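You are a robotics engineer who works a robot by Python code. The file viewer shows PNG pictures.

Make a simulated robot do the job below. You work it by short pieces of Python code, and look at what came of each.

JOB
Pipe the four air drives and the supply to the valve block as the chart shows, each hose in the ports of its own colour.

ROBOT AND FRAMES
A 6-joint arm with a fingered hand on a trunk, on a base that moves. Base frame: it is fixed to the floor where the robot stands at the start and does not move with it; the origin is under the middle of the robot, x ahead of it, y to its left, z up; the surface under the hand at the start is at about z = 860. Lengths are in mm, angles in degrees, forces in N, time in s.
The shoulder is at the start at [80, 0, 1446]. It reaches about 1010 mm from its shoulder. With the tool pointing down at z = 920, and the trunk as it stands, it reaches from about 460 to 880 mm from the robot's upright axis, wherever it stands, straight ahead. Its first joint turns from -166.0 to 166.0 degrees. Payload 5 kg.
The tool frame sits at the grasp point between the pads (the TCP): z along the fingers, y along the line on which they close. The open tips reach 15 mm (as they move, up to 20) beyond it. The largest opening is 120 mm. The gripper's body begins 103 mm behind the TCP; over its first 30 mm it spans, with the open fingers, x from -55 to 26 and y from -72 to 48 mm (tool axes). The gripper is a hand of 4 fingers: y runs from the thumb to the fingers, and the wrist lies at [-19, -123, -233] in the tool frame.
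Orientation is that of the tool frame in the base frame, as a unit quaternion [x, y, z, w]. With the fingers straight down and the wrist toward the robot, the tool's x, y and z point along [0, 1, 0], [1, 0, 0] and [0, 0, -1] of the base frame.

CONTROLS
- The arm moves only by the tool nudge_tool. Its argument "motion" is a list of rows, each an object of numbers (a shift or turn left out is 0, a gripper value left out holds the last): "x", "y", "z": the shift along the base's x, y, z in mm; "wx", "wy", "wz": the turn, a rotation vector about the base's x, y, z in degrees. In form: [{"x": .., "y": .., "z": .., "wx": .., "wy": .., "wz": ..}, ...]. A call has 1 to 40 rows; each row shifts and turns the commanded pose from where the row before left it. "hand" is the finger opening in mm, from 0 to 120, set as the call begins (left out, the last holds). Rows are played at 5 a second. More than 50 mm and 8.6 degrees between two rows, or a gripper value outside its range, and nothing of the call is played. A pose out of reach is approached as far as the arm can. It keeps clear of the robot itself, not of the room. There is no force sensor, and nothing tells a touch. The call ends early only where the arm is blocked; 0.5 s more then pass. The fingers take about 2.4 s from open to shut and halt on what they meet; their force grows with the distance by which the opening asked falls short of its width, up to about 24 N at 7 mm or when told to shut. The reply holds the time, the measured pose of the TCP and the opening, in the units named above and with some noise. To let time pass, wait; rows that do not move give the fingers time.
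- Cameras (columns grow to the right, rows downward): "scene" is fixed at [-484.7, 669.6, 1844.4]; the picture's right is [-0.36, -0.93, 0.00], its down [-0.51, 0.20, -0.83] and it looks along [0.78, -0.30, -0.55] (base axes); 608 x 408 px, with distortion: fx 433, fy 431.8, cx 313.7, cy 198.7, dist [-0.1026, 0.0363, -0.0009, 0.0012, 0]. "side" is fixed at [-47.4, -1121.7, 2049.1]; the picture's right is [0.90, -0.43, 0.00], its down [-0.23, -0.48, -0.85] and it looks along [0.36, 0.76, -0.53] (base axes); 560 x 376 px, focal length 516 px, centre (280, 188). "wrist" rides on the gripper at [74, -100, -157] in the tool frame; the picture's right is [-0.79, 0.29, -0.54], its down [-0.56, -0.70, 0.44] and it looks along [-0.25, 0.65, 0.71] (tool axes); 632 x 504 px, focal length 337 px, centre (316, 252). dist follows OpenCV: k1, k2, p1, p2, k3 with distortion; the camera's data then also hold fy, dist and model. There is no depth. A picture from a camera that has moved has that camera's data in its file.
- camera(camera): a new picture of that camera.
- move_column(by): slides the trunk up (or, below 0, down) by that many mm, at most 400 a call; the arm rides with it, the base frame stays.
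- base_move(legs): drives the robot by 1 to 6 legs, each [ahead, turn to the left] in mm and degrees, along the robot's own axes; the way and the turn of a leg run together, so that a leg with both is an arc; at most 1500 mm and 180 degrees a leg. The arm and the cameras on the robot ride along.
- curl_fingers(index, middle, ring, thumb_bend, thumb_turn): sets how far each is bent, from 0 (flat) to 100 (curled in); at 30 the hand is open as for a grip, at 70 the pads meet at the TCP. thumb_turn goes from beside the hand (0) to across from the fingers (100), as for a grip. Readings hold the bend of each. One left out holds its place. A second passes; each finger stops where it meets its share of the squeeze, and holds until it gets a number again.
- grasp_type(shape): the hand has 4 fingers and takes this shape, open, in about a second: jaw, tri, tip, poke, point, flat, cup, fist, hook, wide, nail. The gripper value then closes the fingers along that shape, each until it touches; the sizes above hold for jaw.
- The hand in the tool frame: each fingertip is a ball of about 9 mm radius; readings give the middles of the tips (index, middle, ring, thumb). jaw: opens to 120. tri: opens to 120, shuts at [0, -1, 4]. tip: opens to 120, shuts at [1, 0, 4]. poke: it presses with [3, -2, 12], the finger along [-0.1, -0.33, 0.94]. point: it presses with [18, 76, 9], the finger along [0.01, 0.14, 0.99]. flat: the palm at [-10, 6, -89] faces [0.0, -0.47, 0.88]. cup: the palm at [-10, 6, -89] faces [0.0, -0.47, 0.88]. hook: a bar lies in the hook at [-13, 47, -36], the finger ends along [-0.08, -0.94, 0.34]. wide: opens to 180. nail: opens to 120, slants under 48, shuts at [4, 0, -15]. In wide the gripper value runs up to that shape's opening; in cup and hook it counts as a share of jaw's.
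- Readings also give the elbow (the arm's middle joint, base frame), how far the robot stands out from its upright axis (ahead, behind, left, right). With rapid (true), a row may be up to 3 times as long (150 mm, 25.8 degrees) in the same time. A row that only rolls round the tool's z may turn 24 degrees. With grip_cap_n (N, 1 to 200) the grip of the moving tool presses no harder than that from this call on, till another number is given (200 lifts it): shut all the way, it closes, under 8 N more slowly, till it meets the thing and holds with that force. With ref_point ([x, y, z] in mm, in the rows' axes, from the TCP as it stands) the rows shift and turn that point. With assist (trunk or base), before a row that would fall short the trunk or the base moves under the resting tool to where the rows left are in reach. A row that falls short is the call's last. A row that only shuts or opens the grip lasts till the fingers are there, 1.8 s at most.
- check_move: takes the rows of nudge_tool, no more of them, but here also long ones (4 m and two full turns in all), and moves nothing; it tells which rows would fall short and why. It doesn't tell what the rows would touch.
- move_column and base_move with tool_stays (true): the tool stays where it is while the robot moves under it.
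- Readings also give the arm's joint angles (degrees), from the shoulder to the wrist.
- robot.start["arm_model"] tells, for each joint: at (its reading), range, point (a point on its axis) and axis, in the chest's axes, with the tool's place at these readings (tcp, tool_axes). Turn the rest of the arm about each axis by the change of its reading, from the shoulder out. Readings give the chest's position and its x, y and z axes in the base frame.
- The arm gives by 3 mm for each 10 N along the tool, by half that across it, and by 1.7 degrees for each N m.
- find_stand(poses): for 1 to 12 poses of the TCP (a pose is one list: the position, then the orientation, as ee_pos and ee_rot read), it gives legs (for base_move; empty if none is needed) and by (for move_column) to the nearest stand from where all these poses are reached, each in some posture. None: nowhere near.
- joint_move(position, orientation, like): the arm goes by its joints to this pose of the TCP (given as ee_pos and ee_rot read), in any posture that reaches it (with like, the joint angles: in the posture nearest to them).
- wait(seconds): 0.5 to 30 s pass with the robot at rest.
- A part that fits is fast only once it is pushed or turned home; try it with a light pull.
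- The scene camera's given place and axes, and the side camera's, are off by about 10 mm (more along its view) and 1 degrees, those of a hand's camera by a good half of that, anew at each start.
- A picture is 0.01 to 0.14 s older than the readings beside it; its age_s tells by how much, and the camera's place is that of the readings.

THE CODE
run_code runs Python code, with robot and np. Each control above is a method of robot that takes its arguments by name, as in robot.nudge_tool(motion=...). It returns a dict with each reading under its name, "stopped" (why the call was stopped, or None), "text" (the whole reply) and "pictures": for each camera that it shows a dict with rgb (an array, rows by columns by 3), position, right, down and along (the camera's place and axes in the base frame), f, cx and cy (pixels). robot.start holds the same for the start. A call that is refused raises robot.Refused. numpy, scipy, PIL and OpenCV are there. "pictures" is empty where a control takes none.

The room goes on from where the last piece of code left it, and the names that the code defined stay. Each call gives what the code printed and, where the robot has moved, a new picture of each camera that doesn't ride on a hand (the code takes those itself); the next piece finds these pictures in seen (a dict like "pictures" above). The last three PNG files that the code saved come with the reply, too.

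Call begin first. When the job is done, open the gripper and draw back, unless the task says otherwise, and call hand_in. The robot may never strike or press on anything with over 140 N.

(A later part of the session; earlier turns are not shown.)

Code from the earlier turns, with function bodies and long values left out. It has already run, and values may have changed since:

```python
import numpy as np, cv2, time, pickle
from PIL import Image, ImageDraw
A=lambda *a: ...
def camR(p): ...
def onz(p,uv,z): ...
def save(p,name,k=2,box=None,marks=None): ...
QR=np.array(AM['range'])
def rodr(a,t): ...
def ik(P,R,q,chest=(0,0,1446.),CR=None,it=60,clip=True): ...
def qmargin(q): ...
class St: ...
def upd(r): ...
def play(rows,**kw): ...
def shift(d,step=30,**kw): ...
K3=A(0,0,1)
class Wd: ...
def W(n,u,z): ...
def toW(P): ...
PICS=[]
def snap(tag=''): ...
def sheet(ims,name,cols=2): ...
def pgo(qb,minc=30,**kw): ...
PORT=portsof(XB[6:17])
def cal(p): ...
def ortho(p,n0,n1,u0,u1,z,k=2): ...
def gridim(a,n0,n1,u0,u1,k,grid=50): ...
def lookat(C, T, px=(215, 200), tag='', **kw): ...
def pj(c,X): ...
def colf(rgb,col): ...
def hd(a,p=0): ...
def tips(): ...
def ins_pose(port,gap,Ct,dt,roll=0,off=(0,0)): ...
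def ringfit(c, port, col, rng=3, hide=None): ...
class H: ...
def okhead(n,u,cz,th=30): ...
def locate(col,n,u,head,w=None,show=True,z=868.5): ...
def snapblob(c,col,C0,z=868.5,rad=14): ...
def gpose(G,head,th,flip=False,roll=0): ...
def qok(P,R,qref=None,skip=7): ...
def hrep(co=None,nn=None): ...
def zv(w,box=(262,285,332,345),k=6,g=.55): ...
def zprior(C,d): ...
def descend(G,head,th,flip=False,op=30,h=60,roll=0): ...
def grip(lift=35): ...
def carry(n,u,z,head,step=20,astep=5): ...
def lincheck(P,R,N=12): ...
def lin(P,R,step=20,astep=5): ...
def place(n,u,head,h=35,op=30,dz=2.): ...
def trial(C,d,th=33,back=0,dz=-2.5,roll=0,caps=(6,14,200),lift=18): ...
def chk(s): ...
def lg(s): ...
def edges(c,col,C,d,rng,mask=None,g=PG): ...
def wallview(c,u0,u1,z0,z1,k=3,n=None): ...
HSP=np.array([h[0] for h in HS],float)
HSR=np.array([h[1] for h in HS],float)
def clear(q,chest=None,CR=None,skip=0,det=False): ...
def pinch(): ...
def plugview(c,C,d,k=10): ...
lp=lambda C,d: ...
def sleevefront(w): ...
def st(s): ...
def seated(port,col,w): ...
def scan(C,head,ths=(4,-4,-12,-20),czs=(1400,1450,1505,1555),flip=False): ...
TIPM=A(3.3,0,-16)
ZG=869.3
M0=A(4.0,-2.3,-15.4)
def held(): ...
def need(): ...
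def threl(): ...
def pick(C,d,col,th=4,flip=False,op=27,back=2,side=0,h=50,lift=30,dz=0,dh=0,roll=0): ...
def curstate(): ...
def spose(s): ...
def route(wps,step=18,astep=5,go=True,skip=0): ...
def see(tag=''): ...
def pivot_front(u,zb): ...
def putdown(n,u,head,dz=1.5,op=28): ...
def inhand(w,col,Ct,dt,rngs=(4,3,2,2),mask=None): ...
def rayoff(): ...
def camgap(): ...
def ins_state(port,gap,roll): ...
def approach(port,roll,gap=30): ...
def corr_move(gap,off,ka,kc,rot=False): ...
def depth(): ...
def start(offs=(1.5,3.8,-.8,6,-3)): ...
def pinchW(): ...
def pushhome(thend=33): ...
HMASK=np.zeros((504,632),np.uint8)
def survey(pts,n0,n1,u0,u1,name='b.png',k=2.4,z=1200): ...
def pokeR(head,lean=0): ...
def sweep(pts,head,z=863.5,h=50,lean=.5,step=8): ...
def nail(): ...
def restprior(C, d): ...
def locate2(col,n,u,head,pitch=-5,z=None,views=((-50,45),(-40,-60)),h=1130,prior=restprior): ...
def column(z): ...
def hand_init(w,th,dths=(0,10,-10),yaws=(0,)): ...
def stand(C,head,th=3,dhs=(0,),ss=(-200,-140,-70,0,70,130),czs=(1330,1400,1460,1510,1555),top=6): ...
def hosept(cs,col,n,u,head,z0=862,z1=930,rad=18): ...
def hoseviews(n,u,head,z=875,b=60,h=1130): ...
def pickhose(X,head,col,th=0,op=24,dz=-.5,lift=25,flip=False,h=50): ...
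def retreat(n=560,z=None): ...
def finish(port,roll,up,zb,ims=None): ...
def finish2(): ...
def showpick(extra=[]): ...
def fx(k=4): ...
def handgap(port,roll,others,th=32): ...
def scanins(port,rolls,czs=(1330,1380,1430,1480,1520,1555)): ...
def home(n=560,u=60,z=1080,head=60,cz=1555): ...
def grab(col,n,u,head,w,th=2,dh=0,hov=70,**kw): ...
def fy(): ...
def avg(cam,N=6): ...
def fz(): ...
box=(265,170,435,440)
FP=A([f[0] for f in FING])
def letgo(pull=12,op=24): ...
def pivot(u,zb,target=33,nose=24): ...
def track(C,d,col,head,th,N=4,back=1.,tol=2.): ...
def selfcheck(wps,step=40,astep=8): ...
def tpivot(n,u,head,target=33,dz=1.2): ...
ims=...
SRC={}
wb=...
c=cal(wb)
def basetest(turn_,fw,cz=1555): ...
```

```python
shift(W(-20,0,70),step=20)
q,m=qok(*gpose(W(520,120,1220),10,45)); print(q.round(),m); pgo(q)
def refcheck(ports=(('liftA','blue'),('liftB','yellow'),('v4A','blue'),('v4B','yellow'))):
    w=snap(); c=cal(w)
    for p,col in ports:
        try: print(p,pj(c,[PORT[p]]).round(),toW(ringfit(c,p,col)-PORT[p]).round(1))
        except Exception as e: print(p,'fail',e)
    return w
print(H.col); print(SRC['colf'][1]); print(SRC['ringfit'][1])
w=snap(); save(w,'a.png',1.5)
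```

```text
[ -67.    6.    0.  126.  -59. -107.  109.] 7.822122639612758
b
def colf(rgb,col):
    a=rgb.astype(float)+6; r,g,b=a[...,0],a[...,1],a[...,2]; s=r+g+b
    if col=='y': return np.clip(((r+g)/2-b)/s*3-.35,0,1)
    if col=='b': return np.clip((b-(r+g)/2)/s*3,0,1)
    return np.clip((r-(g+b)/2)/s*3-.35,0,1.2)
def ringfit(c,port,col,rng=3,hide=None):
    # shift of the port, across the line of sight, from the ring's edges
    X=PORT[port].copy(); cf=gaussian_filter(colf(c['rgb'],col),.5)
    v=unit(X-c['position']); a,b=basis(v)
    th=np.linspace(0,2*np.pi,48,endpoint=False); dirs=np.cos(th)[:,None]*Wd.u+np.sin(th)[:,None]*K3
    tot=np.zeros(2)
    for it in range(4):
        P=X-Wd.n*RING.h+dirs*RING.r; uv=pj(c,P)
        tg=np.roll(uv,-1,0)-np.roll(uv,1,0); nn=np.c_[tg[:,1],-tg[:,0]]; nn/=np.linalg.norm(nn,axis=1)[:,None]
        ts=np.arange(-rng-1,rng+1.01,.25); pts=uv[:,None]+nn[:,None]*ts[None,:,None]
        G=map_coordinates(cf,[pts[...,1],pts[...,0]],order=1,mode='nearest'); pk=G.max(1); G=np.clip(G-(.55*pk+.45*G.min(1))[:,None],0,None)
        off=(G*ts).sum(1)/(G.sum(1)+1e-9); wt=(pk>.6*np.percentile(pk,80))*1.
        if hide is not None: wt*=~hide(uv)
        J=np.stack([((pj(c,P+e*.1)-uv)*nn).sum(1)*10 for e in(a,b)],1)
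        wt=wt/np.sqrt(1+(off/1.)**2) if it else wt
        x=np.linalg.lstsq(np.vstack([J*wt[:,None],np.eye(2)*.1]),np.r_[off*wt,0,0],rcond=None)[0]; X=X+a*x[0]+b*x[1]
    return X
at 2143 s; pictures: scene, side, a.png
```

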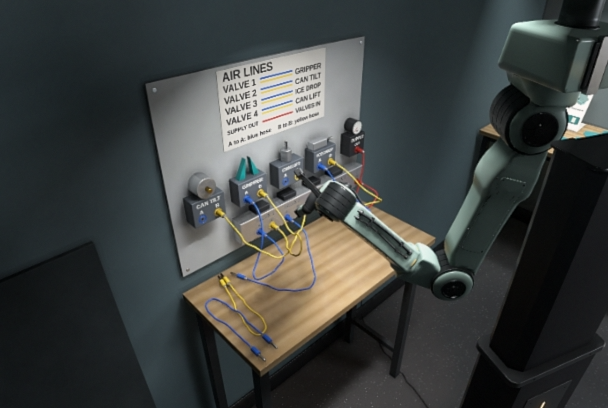

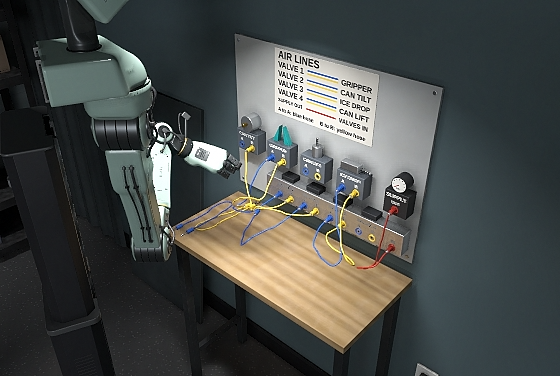

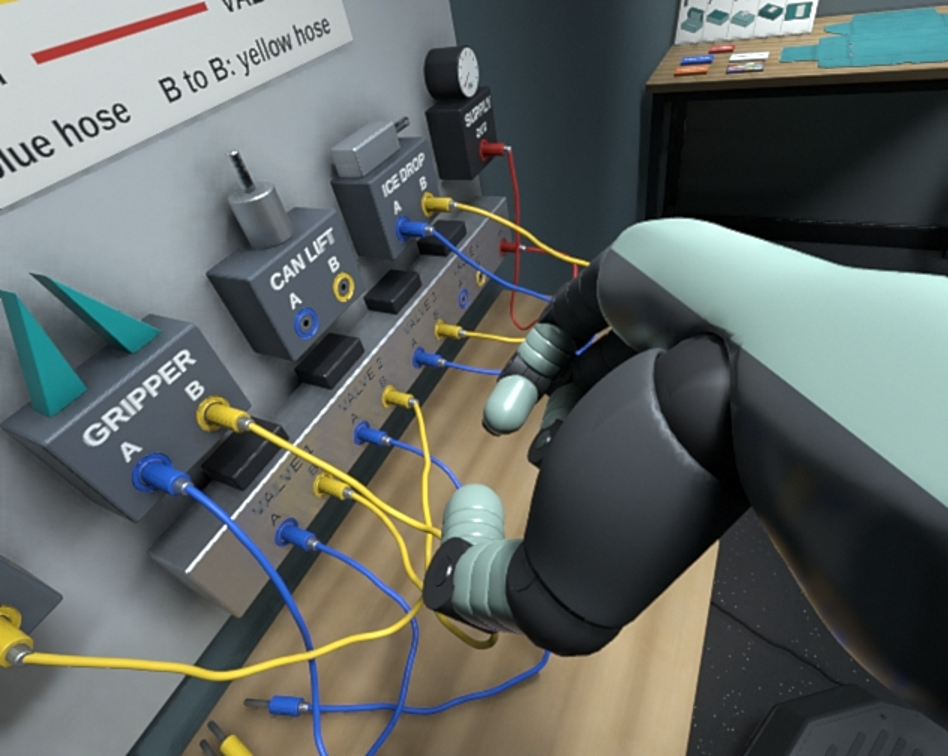

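```python
route([(590,100,1240,10,42)])
PP=(('liftA','b'),('liftB','y'),('v4A','b'),('v4B','y'))
w0=refcheck(PP); s0=curstate(); print(s0,St.q.round())
r=upd(robot.base_move(legs=[[0,90],[60,0]],tool_stays=True)); upd(robot.wait(seconds=1)); print(r['text'])
print(curstate(),St.q.round()); w1=refcheck(PP); sheet([save(w0,None,1),save(w1,None,1)],'a.png',2)
```

```text
liftA [[242. 244.]] [0.1 0.1 0. ]
liftB [[266. 216.]] [0.2 0.2 0.1]
v4A [[335. 216.]] [ 0.1  0.2 -0.1]
v4B [[346. 200.]] [ 0.7 -6.3  8.3]
[ 592.42  100.37 1240.33    9.98   42.49    0.13] [ -58.   15.    0.  120.  -54. -105.  101.]
t: 2159.3
ee_pos: [512.0, 331.1, 1226.4]
ee_rot: [0.897, 0.258, 0.346, -0.096]
opening: 26.1
shape: nail
bend: [71.0, 93.0, 95.0, 48.0, 100.0]
fingertips: [[4.4, 22.8, -14.3], [-11.8, -4.8, -56.5], [-33.0, -9.0, -66.2], [2.4, -23.6, -16.3]]
joint angles: [55.1, 9.5, 0.0, 128.2, -39.0, -95.2, 87.8]
elbow: [85.4, 201.2, 1158.9]
trunk travel left (down, up): [-834.0, 6.0]
robot x, y, heading: [1.2, 61.7, 89.5]
stands out: [354.0, 296.0, 338.0, 536.0]
chest position: [0.6, 59.9, 1554.4]
chest axes: [[0.0081, 1.0, 0.0005], [-1.0, 0.0081, 0.0001], [0.0001, -0.0005, 1.0]]
[ 592.78  101.25 1239.39   10.15   42.09    0.06] [ 55.  10.   0. 128. -39. -95.  88.]
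liftA [[243. 243.]] [-0.6 -0.3 -0.3]
liftB [[267. 215.]] [-0.5 -0.3 -0.2]
v4A [[335. 216.]] [-0.4  0.  -0.3]
v4B [[346. 200.]] [-0.8 -6.7  8. ]
at 2161 s; pictures: scene, side, a.png
```

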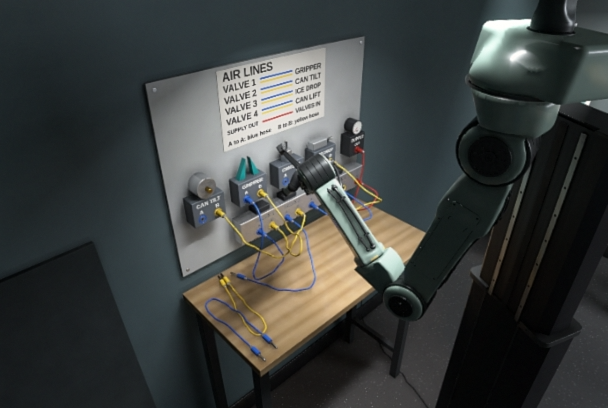

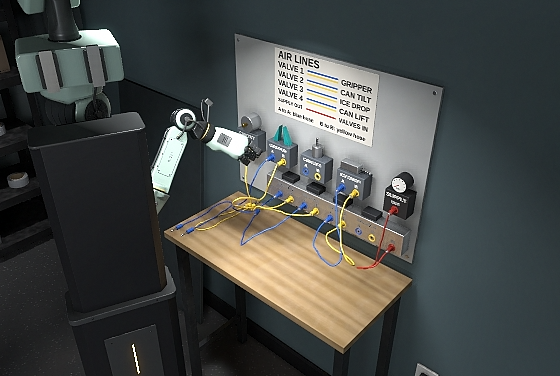

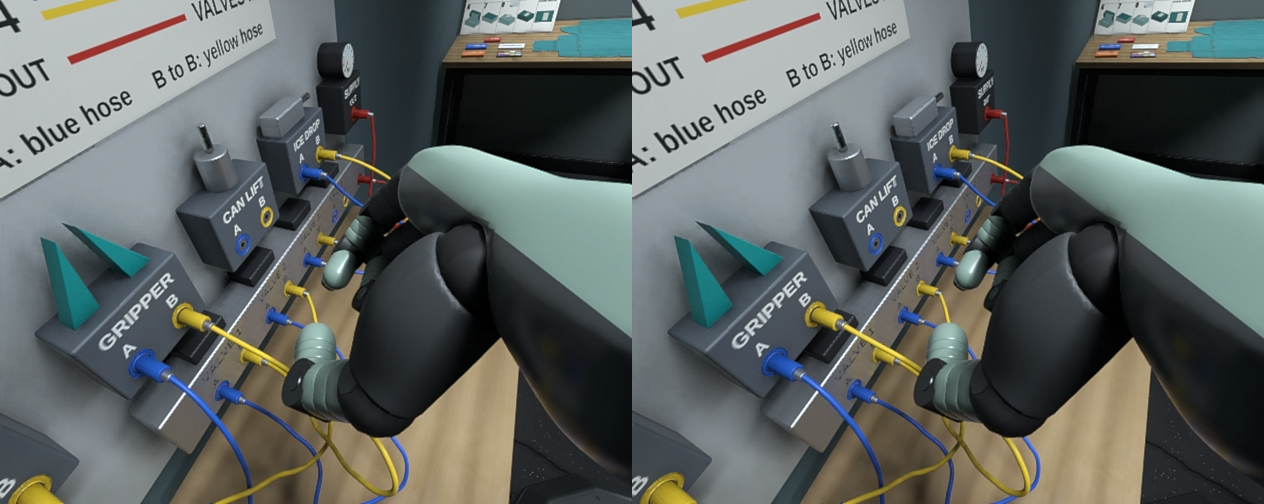

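```python
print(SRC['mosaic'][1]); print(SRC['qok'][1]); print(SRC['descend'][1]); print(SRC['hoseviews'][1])
wa=lookat((520,180,1300),(600,150,865)); print(curstate(),St.q.round())
wb=lookat((500,0,1300),(560,80,865)); print(curstate(),St.q.round())
ims=[gridim(ortho(cal(w),420,820,-120,400,866,1.8),420,820,-120,400,1.8) for w in (wa,wb)]
sheet(ims,'a.png',2)
```

```text
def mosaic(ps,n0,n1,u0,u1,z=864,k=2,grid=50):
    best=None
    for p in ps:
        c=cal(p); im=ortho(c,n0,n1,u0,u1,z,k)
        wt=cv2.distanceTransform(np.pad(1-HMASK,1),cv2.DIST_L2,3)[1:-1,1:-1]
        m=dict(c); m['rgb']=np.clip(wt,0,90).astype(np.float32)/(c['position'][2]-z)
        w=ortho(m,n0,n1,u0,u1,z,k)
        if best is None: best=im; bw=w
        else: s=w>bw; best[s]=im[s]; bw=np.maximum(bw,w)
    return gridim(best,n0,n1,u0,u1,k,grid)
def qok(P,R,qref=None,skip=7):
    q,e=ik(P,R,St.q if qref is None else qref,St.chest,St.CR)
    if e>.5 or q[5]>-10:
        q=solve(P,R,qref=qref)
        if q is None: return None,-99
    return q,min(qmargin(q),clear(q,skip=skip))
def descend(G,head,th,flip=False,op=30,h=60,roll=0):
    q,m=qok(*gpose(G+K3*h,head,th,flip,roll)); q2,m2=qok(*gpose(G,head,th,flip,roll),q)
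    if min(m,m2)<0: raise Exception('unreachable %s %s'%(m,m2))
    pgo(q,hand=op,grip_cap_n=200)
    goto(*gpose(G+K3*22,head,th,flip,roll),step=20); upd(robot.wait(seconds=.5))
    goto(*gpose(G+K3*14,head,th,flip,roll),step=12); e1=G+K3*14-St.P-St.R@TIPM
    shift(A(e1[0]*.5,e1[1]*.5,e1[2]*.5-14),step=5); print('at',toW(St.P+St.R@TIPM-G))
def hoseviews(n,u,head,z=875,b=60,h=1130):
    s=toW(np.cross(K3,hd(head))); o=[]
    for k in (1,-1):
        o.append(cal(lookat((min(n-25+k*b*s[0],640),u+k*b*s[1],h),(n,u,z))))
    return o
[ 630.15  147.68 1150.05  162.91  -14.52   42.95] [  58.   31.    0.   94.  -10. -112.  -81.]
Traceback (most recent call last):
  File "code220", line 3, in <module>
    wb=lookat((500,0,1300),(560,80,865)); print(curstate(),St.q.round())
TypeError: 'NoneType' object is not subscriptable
at 2167 s; pictures: scene, side
```

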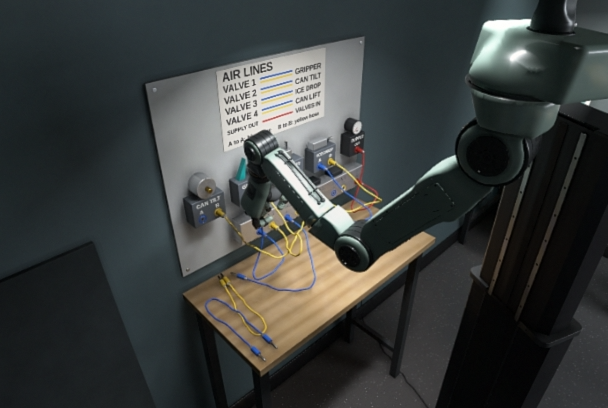

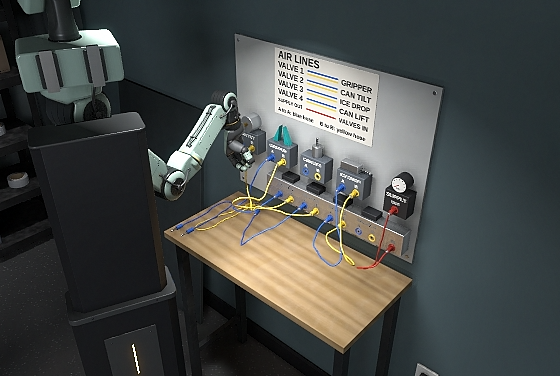

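```python
lib=r'''
from scipy.spatial import cKDTree
from scipy.ndimage import maximum_filter
def carve(ws,box,step=3.,thr=.22,minv=3,miss=0):
    (n0,n1),(u0,u1),(z0,z1)=box
    N,U,Z=np.meshgrid(np.arange(n0,n1,step),np.arange(u0,u1,step),np.arange(z0,z1,step),indexing='ij')
    Wc=np.c_[N.ravel(),U.ravel(),Z.ravel()].astype(np.float32); out={}
    X0=Wc[:,:1]*Wd.n+Wc[:,1:2]*Wd.u+Wc[:,2:]*K3
    cs=[cal(w) for w in ws]; hm=cv2.dilate(HMASK.astype(np.uint8),np.ones((9,9),np.uint8))>0
    for col in 'byr':
        idx=np.arange(len(X0)); hit=np.zeros(len(X0),np.int8); ms=np.zeros(len(X0),np.int8)
        for c in cs:
            f=colf(c['rgb'],col); 
            if col=='r': f=f*(c['rgb'][...,1]<.55*c['rgb'][...,0])
            m=maximum_filter(f>(thr if col!='y' else thr+.16),2)
            cc=(X0[idx]-c['position'])@camR(c); uv=pj(c,X0[idx]); x=np.round(uv[:,0]).astype(int); y=np.round(uv[:,1]).astype(int)
            ok=(cc[:,2]>20)&(x>=0)&(x<632)&(y>=0)&(y<504); x=np.clip(x,0,631); y=np.clip(y,0,503); ok&=~hm[y,x]
            hit[idx]+=ok&m[y,x]; ms[idx]+=ok&~m[y,x]; idx=idx[ms[idx]<=miss]
        out[col]=Wc[idx[hit[idx]>=minv]]
    return out
def cloudim(cl,box,k=2,extra=None):
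    (n0,n1),(u0,u1),(z0,z1)=box; cols=dict(b=(60,110,255),y=(255,220,0),r=(255,40,40),h=(120,255,120))
    top=np.full((int((n1-n0)*k),int((u1-u0)*k),3),40,np.uint8); fr=np.full((int((z1-z0)*k),int((u1-u0)*k),3),40,np.uint8); sd=np.full((int((z1-z0)*k),int((n1-n0)*k),3),40,np.uint8)
    for c,P in list(cl.items())+([('h',extra)] if extra is not None else []):
        for p in P[np.argsort(P[:,2])]:
            s=.45+.55*min(1,max(0,(p[2]-860)/200)); cc=tuple(int(v*s) for v in cols[c])
            cv2.circle(top,(int((u1-p[1])*k),int((n1-p[0])*k)),2,cc,-1); cv2.circle(fr,(int((u1-p[1])*k),int((z1-p[2])*k)),2,cols[c],-1); cv2.circle(sd,(int((n1-p[0])*k),int((z1-p[2])*k)),2,cols[c],-1)
    return [gridim(top,n0,n1,u0,u1,k),gridim(fr,z0,z1,u0,u1,k),gridim(sd,z0,z1,n0,n1,k)]
'''
open('lib22.py','w').write(lib); exec(lib)
print(HMASK.shape,HMASK.dtype,HMASK.mean(),len(PICS))
VS=[w0,wa,wb]
q,m=qok(*gpose(W(590,260,1250),0,42)); pgo(q); VS.append(snap())
route([(600,330,1200,-25,42)]); VS.append(snap())
route([(520,200,1230,10,50)]); VS.append(snap())
box=((430,745),(-100,400),(862,1150)); cl=carve(VS,box,3.,minv=3,miss=0); print({k:len(v) for k,v in cl.items()})
sheet(cloudim(cl,box,1.3),'a.png',3)
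sheet([save(w,None,1) for w in VS],'b.png',3)
```

```text
(504, 632) uint8 0.2566461975085393 655
Traceback (most recent call last):
  File "code221", line 34, in <module>
    route([(600,330,1200,-25,42)]); VS.append(snap())
    ~~~~~^^^^^^^^^^^^^^^^^^^^^^^^^
Exception: route not feasible (-99, array([ 596.,  296., 1225.,  -12.,   42.,   -0.]), array([  28.,   27.,    0.,   97.,  -63., -115.,  122.]))
at 2174 s; pictures: scene, side
```

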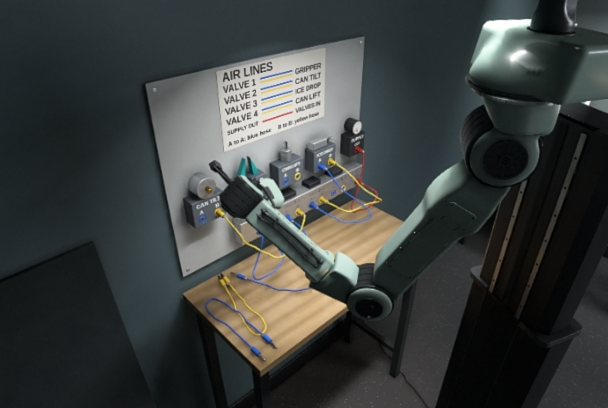

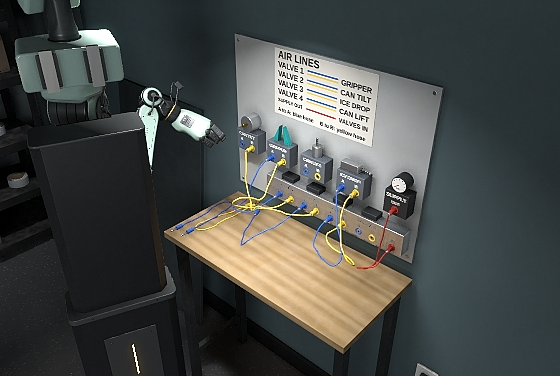

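```python
route([(540,230,1170,40,35)]); VS.append(snap())
route([(500,60,1130,70,25)]); VS.append(snap())
box=((430,745),(-100,400),(862,1150)); cl=carve(VS,box,3.,minv=3,miss=0); print({k:len(v) for k,v in cl.items()})
sheet(cloudim(cl,box,1.3),'a.png',3)
sheet([save(w,None,1) for w in VS],'b.png',3)
```

```text
{'b': 5024, 'y': 1343, 'r': 0}
at 2180 s; pictures: scene, side, a.png, b.png
```

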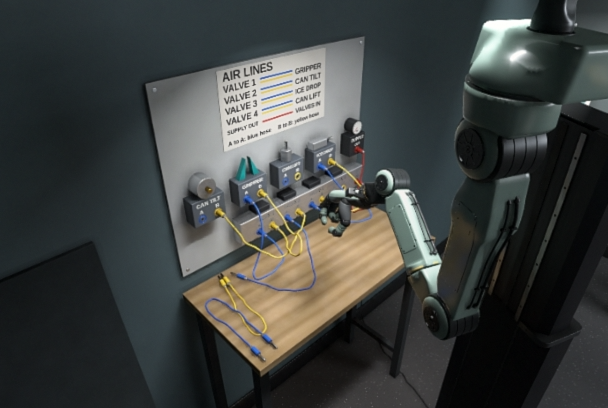

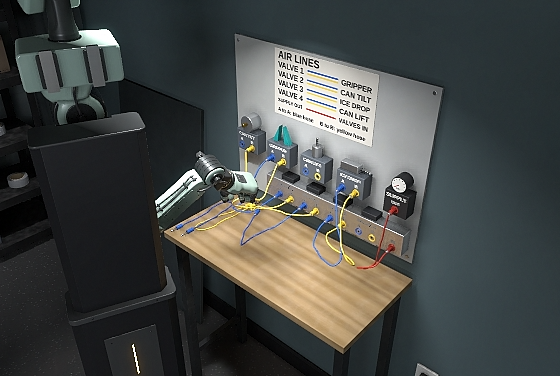

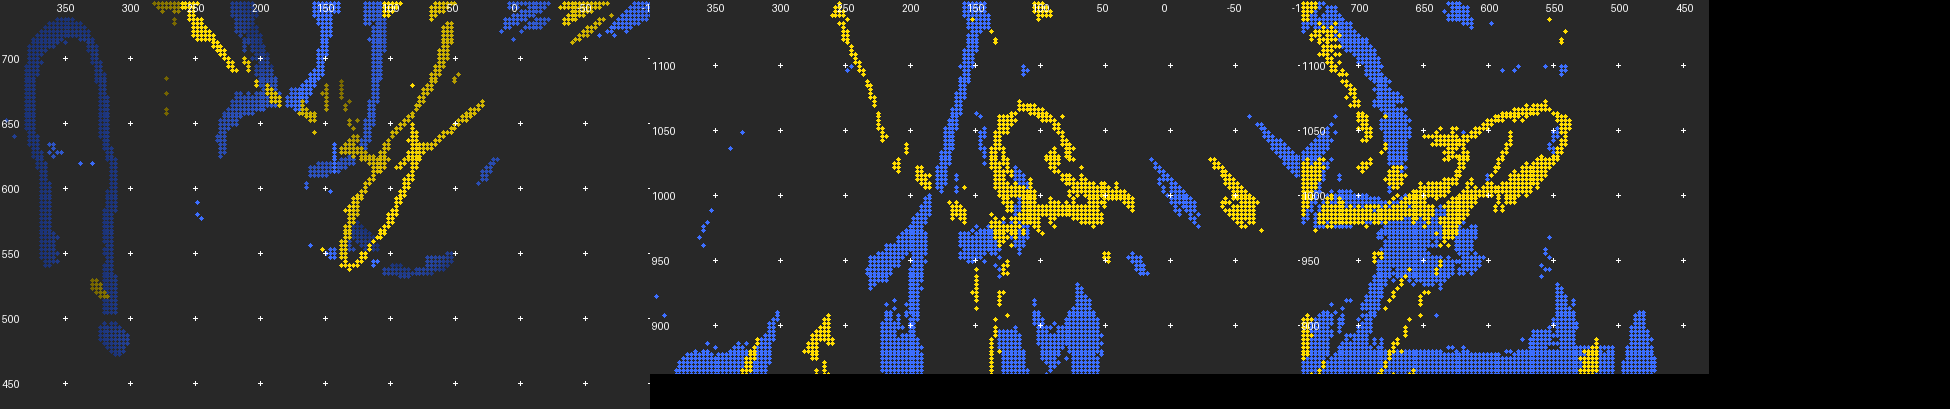

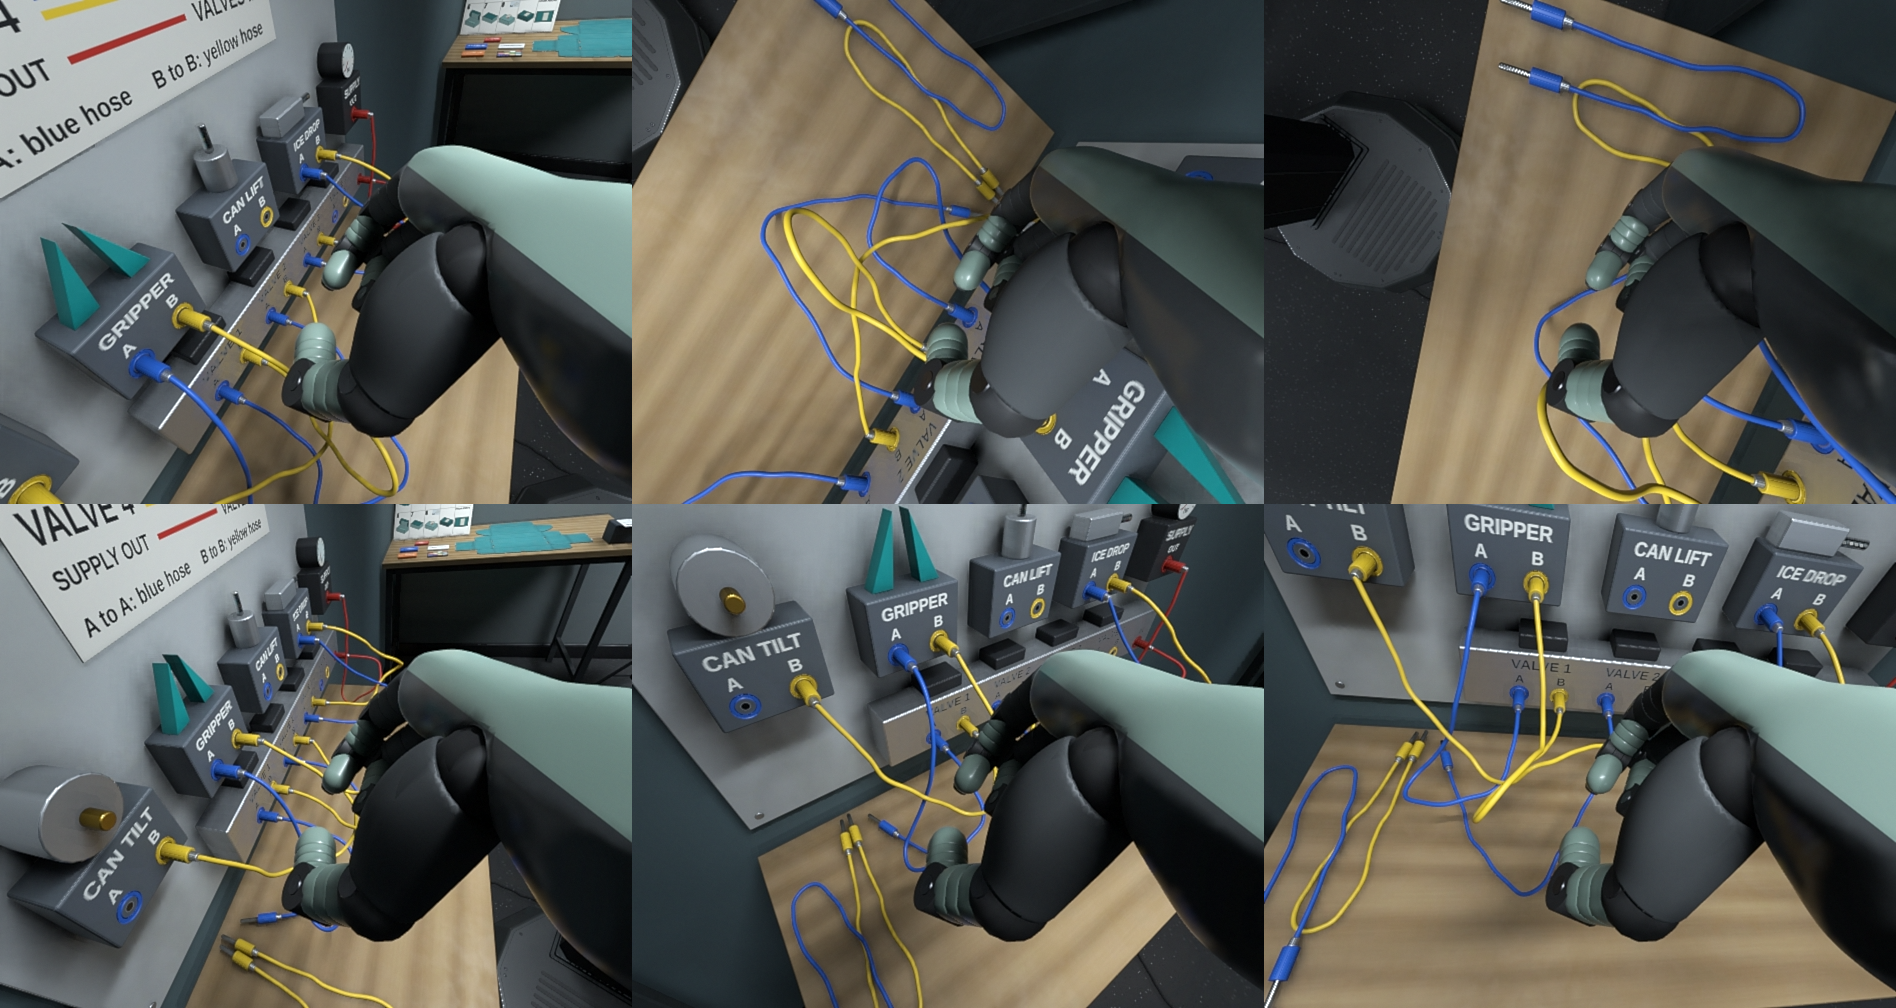

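```python
route([(480,20,1030,80,15)]); wc=snap()
cs=[cal(VS[1]),cal(VS[5]),cal(wc)]
Xs=[hosept(cs,'b',n,u,h,rad=22) for n,u,h in ((545,55,130),(535,75,100),(535,95,80),(550,120,50),(575,145,40))]
ims=[]
for c in cs:
    im=save(c,None,1); d=ImageDraw.Draw(im)
    for p in pj(c,Xs): d.ellipse([p[0]-3,p[1]-3,p[0]+3,p[1]+3],outline=(255,0,255))
    ims.append(im)
sheet(ims,'a.png',3); print(HSP.round(),HSR, FP.shape)
```

```text
hose [553.24  61.91 923.07] score 0.66
hose [536.49  75.26 905.36] score 0.67
hose [537.07  94.64 883.94] score 0.80
hose [557.4  113.79 868.61] score 0.79
hose [582.76 135.75 867.44] score 0.72
[[   3.    0.  -16.]
 [   3.   38.  -24.]
 [   3.  -41.  -24.]
 [   5.   50.  -65.]
 [ -36.   48.  -65.]
 [ -36.   25.  -23.]
 [ -14.   25.  -23.]
 [   0.  -45.  -60.]
 [   0.  -45. -100.]
 [ -15.    0. -110.]
 [ -15.  -40. -135.]
 [ -19.  -81. -177.]
 [ -19. -123. -233.]
 [  79. -118. -178.]
 [  72. -100. -159.]
 [  40. -100. -178.]] [10. 13. 14. 20. 18. 10. 10. 24. 30. 42. 42. 45. 58. 16.  8. 14.] (21, 3)
at 2182 s; pictures: scene, side, a.png
```

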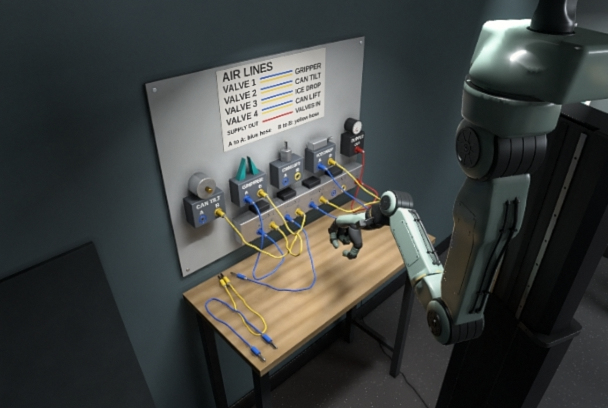

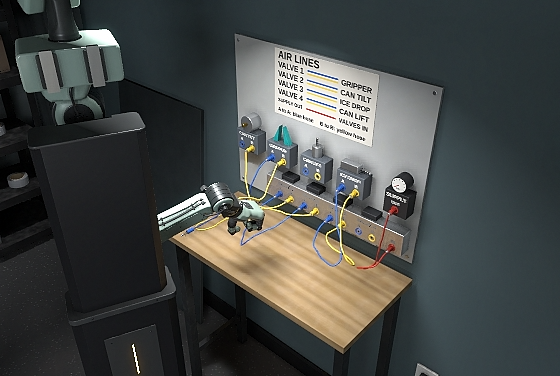

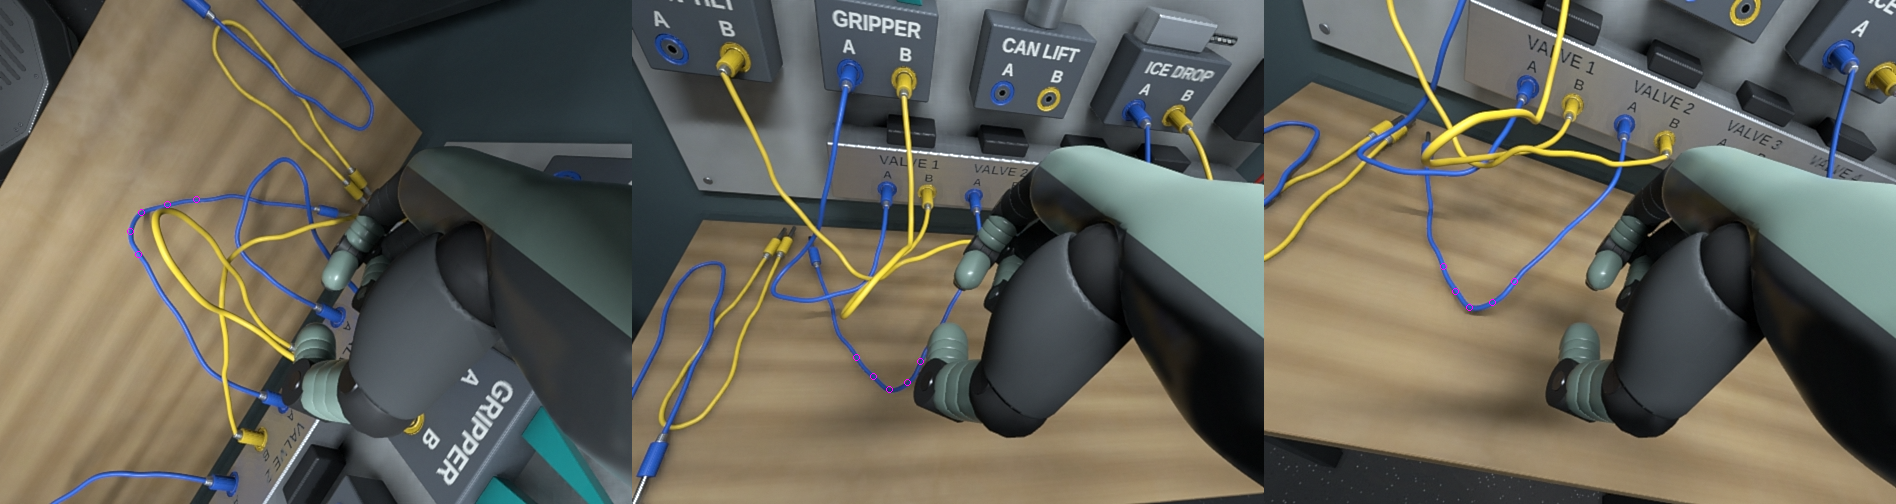

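```python
lib=r'''
def W3(P): P=np.atleast_2d(P); return P[:,:1]*Wd.n+P[:,1:2]*Wd.u+P[:,2:3]*K3
def cloudgap(P,R,T,skip=0):
    X=P+HSP[skip:]@R.T; d=T.query(X)[0]-HSR[skip:]; return round(d.min()),int(d.argmin())+skip
'''
open('lib22.py','a').write(lib); exec(lib)
cy=cl['y']; cy=cy[(cy[:,2]>955)]; cb=cl['b']; cb=cb[(cb[:,2]>925)&(cb[:,1]>100)&(cb[:,0]>590)]
TL=cKDTree(W3(np.vstack([cy,cb])))
X=hosept(cs,'b',546,104,45,rad=15)
for head in (45,55,70):
    for th in (0,12,24):
        print(head,th,[cloudgap(*gpose(X+W(*o),head,th),TL) for o in ((0,0,0),(0,0,30),(-30,-30,40),(-60,-60,60))],round(qok(*gpose(X,head,th))[1]),round(qok(*gpose(W(500,-110,880),head+30,th))[1]))
```

```text
hose [545.09 104.91 880.8 ] score 0.77
45 0 [(12, 10), (0, 10), (35, 10), (75, 9)] 39 38
45 12 [(34, 10), (22, 10), (59, 10), (93, 8)] 37 36
45 24 [(57, 9), (45, 9), (78, 8), (110, 8)] 34 33
55 0 [(16, 10), (4, 10), (41, 10), (75, 9)] 39 38
55 12 [(38, 9), (26, 10), (60, 9), (95, 9)] 37 36
55 24 [(58, 9), (47, 9), (80, 9), (114, 9)] 34 33
70 0 [(18, 9), (8, 9), (41, 9), (75, 9)] 39 38
70 12 [(37, 9), (28, 9), (61, 9), (93, 3)] 37 36
70 24 [(53, 3), (37, 3), (70, 3), (103, 3)] 34 33
at 2182 s; pictures: none, as the robot has not moved
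```

```python
H.flip=False; H.head=80
route([(485,55,950,55,12),(520,90,925,50,12),(545,105,916,50,12)])
pickhose(X,50,'b',th=12,op=24,dz=-2,lift=8,h=35)
sheet(pick.im+fx(2),'a.png',4)
```

```text
at [1.55 3.29 2.43]
tip spacing 14.4
at 2192 s; pictures: scene, side, a.png
```

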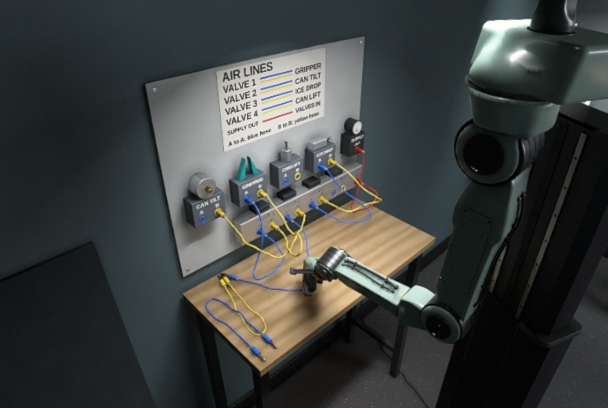

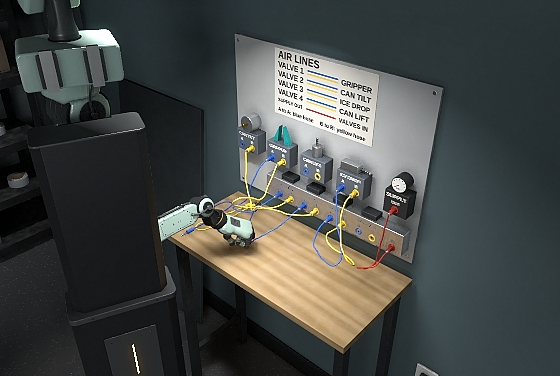

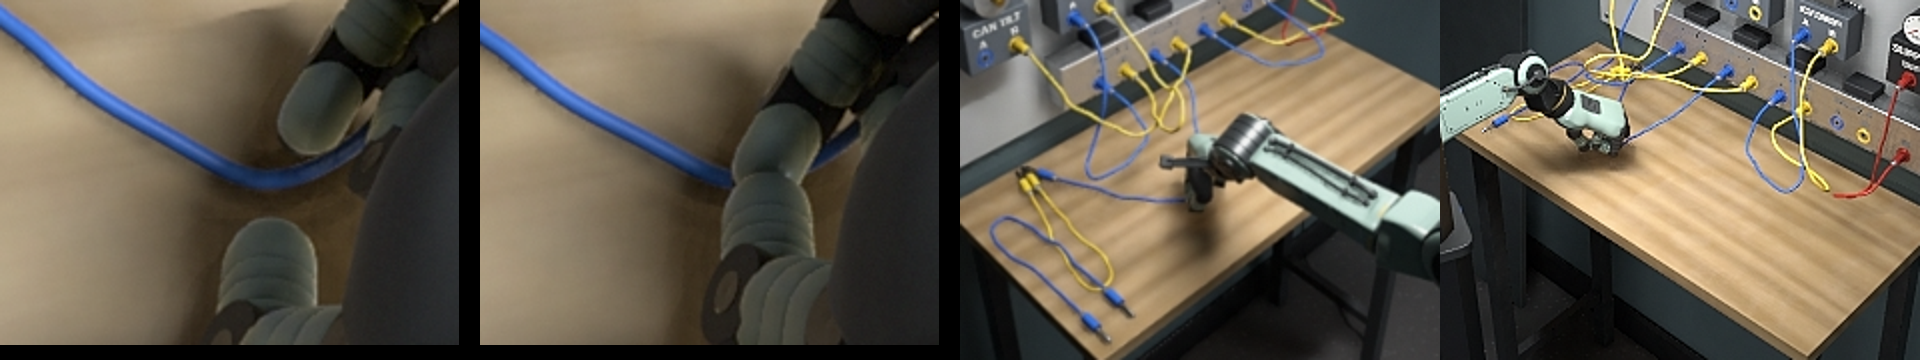

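```python
play([{}],hand=28); upd(robot.wait(seconds=.5)); w1=snap(); print(curstate(),ZG)
s=curstate(); route([(s[0],s[1],876,50,8)],step=6); w2=snap(); print(curstate())
ims=[]
for w in (w1,w2):
    ims.append(zv(w,(160,200,400,380),2.5,.8))
sheet(ims,'a.png',2)
c=cal(w2)
for t in (-20,-10,0,10,20):
    p=toW(St.P+St.R@TIPM+hd(50)*t); hosept([c],'b',p[0],p[1],50,z0=864,z1=865.5,rad=22)
```

```text
[544.17 106.77 886.63  49.89  12.28  -0.17] 869.3
[546.34 105.83 877.8   49.7    8.11   0.25]
hose [550.33  76.37 865.  ] score 0.00
hose [555.82  84.83 864.47] score 0.42
hose [557.44  96.52 864.49] score 0.85
hose [561.   106.58 864.5 ] score 0.94
hose [567.38 114.28 864.5 ] score 0.98
at 2197 s; pictures: scene, side, a.png
```

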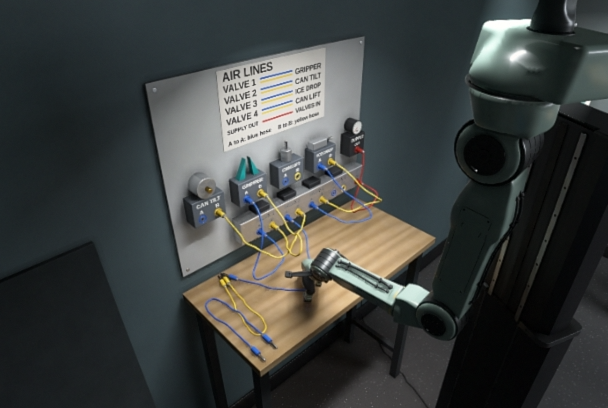

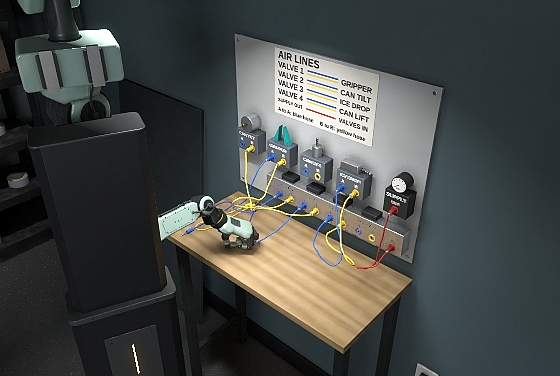

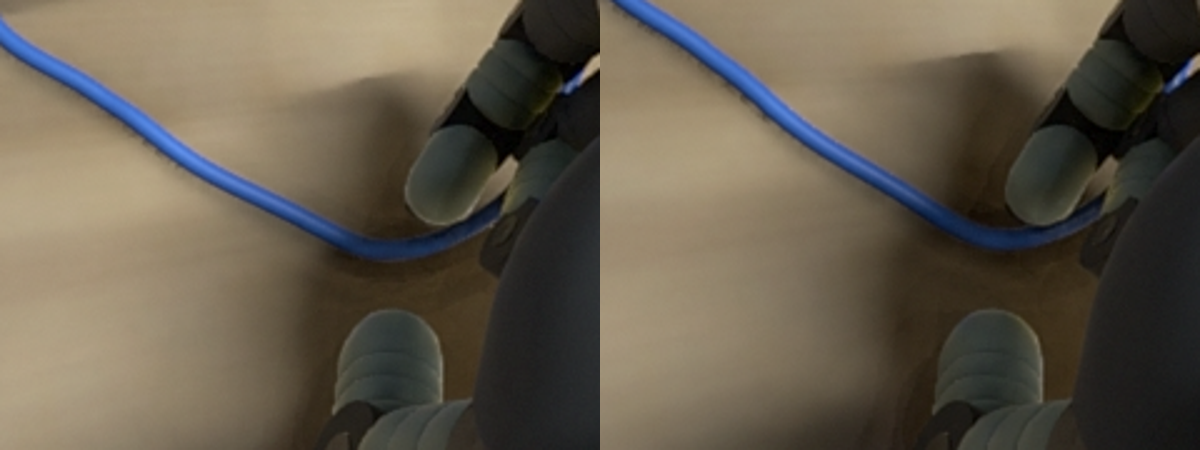

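```python
route([(564,110,878,50,12)],step=6); upd(robot.wait(seconds=.5)); c=cal(snap())
p=toW(St.P+St.R@TIPM); X=hosept([c],'b',p[0],p[1],50,z0=864,z1=865.5,rad=22)
G=X.copy(); G[2]=ZG-.5; shift(G-St.P-St.R@TIPM,step=5); w1=snap()
play([{}],hand=0,grip_cap_n=8); upd(robot.wait(seconds=.8)); shift([0,0,12],step=6); w2=snap()
t=tips(); print('tip spacing %.1f'%np.linalg.norm(t[0]-t[3]),curstate())
sheet([zv(w,(160,200,400,380),2.5,.8) for w in (w1,w2)],'a.png',2)
```

```text
hose [565.31 108.77 864.5 ] score 0.81
tip spacing 18.7 [567.02 108.03 880.13  50.24  11.51  -0.06]
at 2204 s; pictures: scene, side, a.png
```

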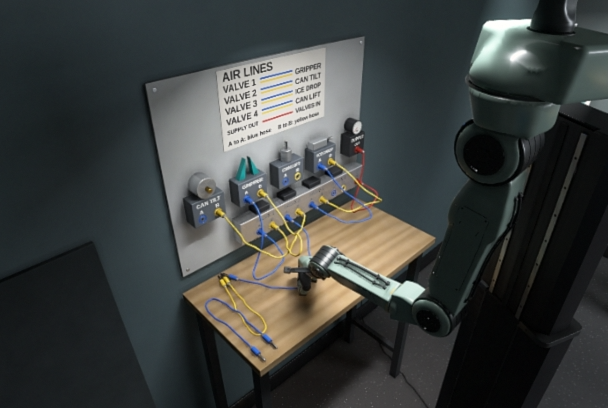

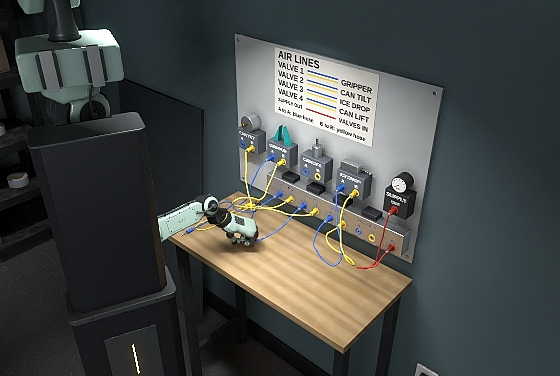

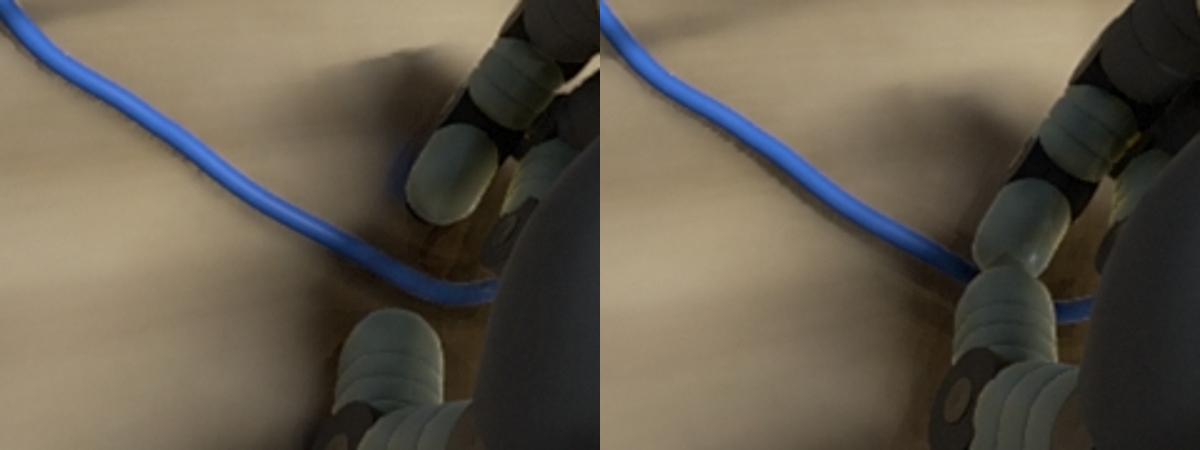

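```python
play([{}],hand=0,grip_cap_n=14)
wp=[(520,60,882,55,10),(485,-10,890,72,6),(492,-80,895,85,4)]
print(route(wp,go=False),selfcheck(wp)[:120]); route(wp,step=12); w=snap(); t=tips(); print('tip spacing %.1f'%np.linalg.norm(t[0]-t[3]),curstate())
sheet([save(w,None,1)]+fx(2.6),'a.png',3) if False else sheet([save(w,None,1)]+fx(2),'a.png',3)
```

```text
(np.float64(13.2), array([555.,  96., 880.,  51.,  11.,   0.]), array([ 66.,  -2.,   0.,  89., -20., -51.,  51.])) every row is in reach
fingertips at the last pose, as now bent (base frame): [[486.0, 125.0, 893.0], [484.0, 102.0, 945.
tip spacing 18.9 [497.31 -77.49 896.86  86.53   3.18   0.16]
at 2210 s; pictures: scene, side, a.png
```

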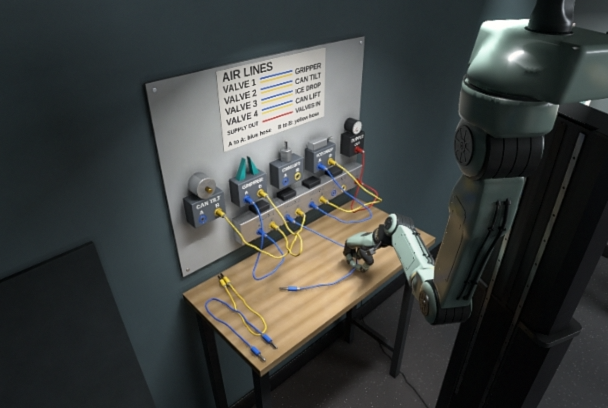

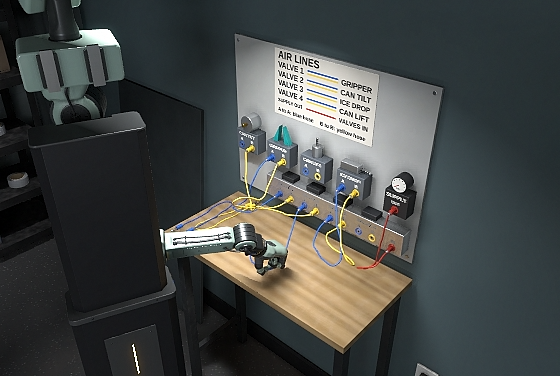

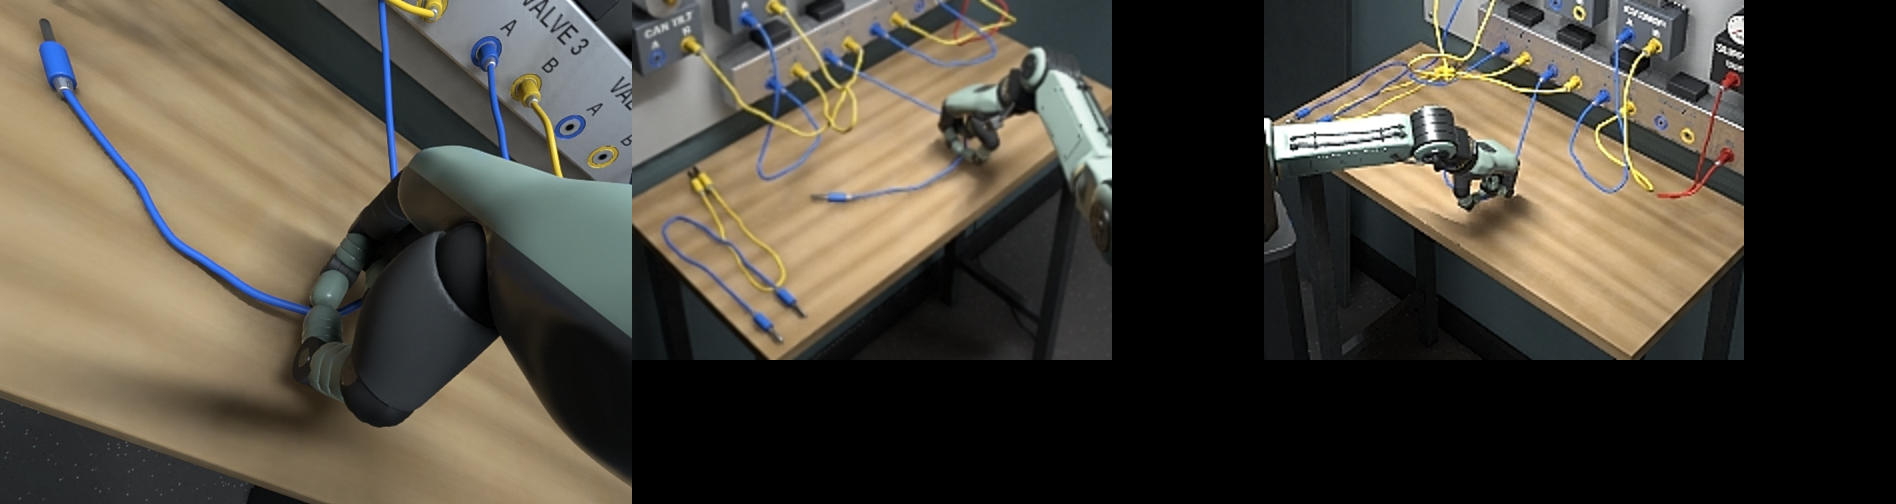

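```python
route([(505,-85,874,85,3)],step=8); play([{}],hand=28); upd(robot.wait(seconds=.8))
route([(503,-85,900,85,0),(490,-75,950,85,0)],step=12); w1=snap()
route([(480,-10,980,75,5)]); w2=snap()
sheet([gridim(ortho(cal(w),420,720,-160,240,865,2),420,720,-160,240,2) for w in (w1,w2)],'a.png',2); sheet(fx(3),'b.png',2)
```

```text
at 2218 s; pictures: scene, side, a.png, b.png
```

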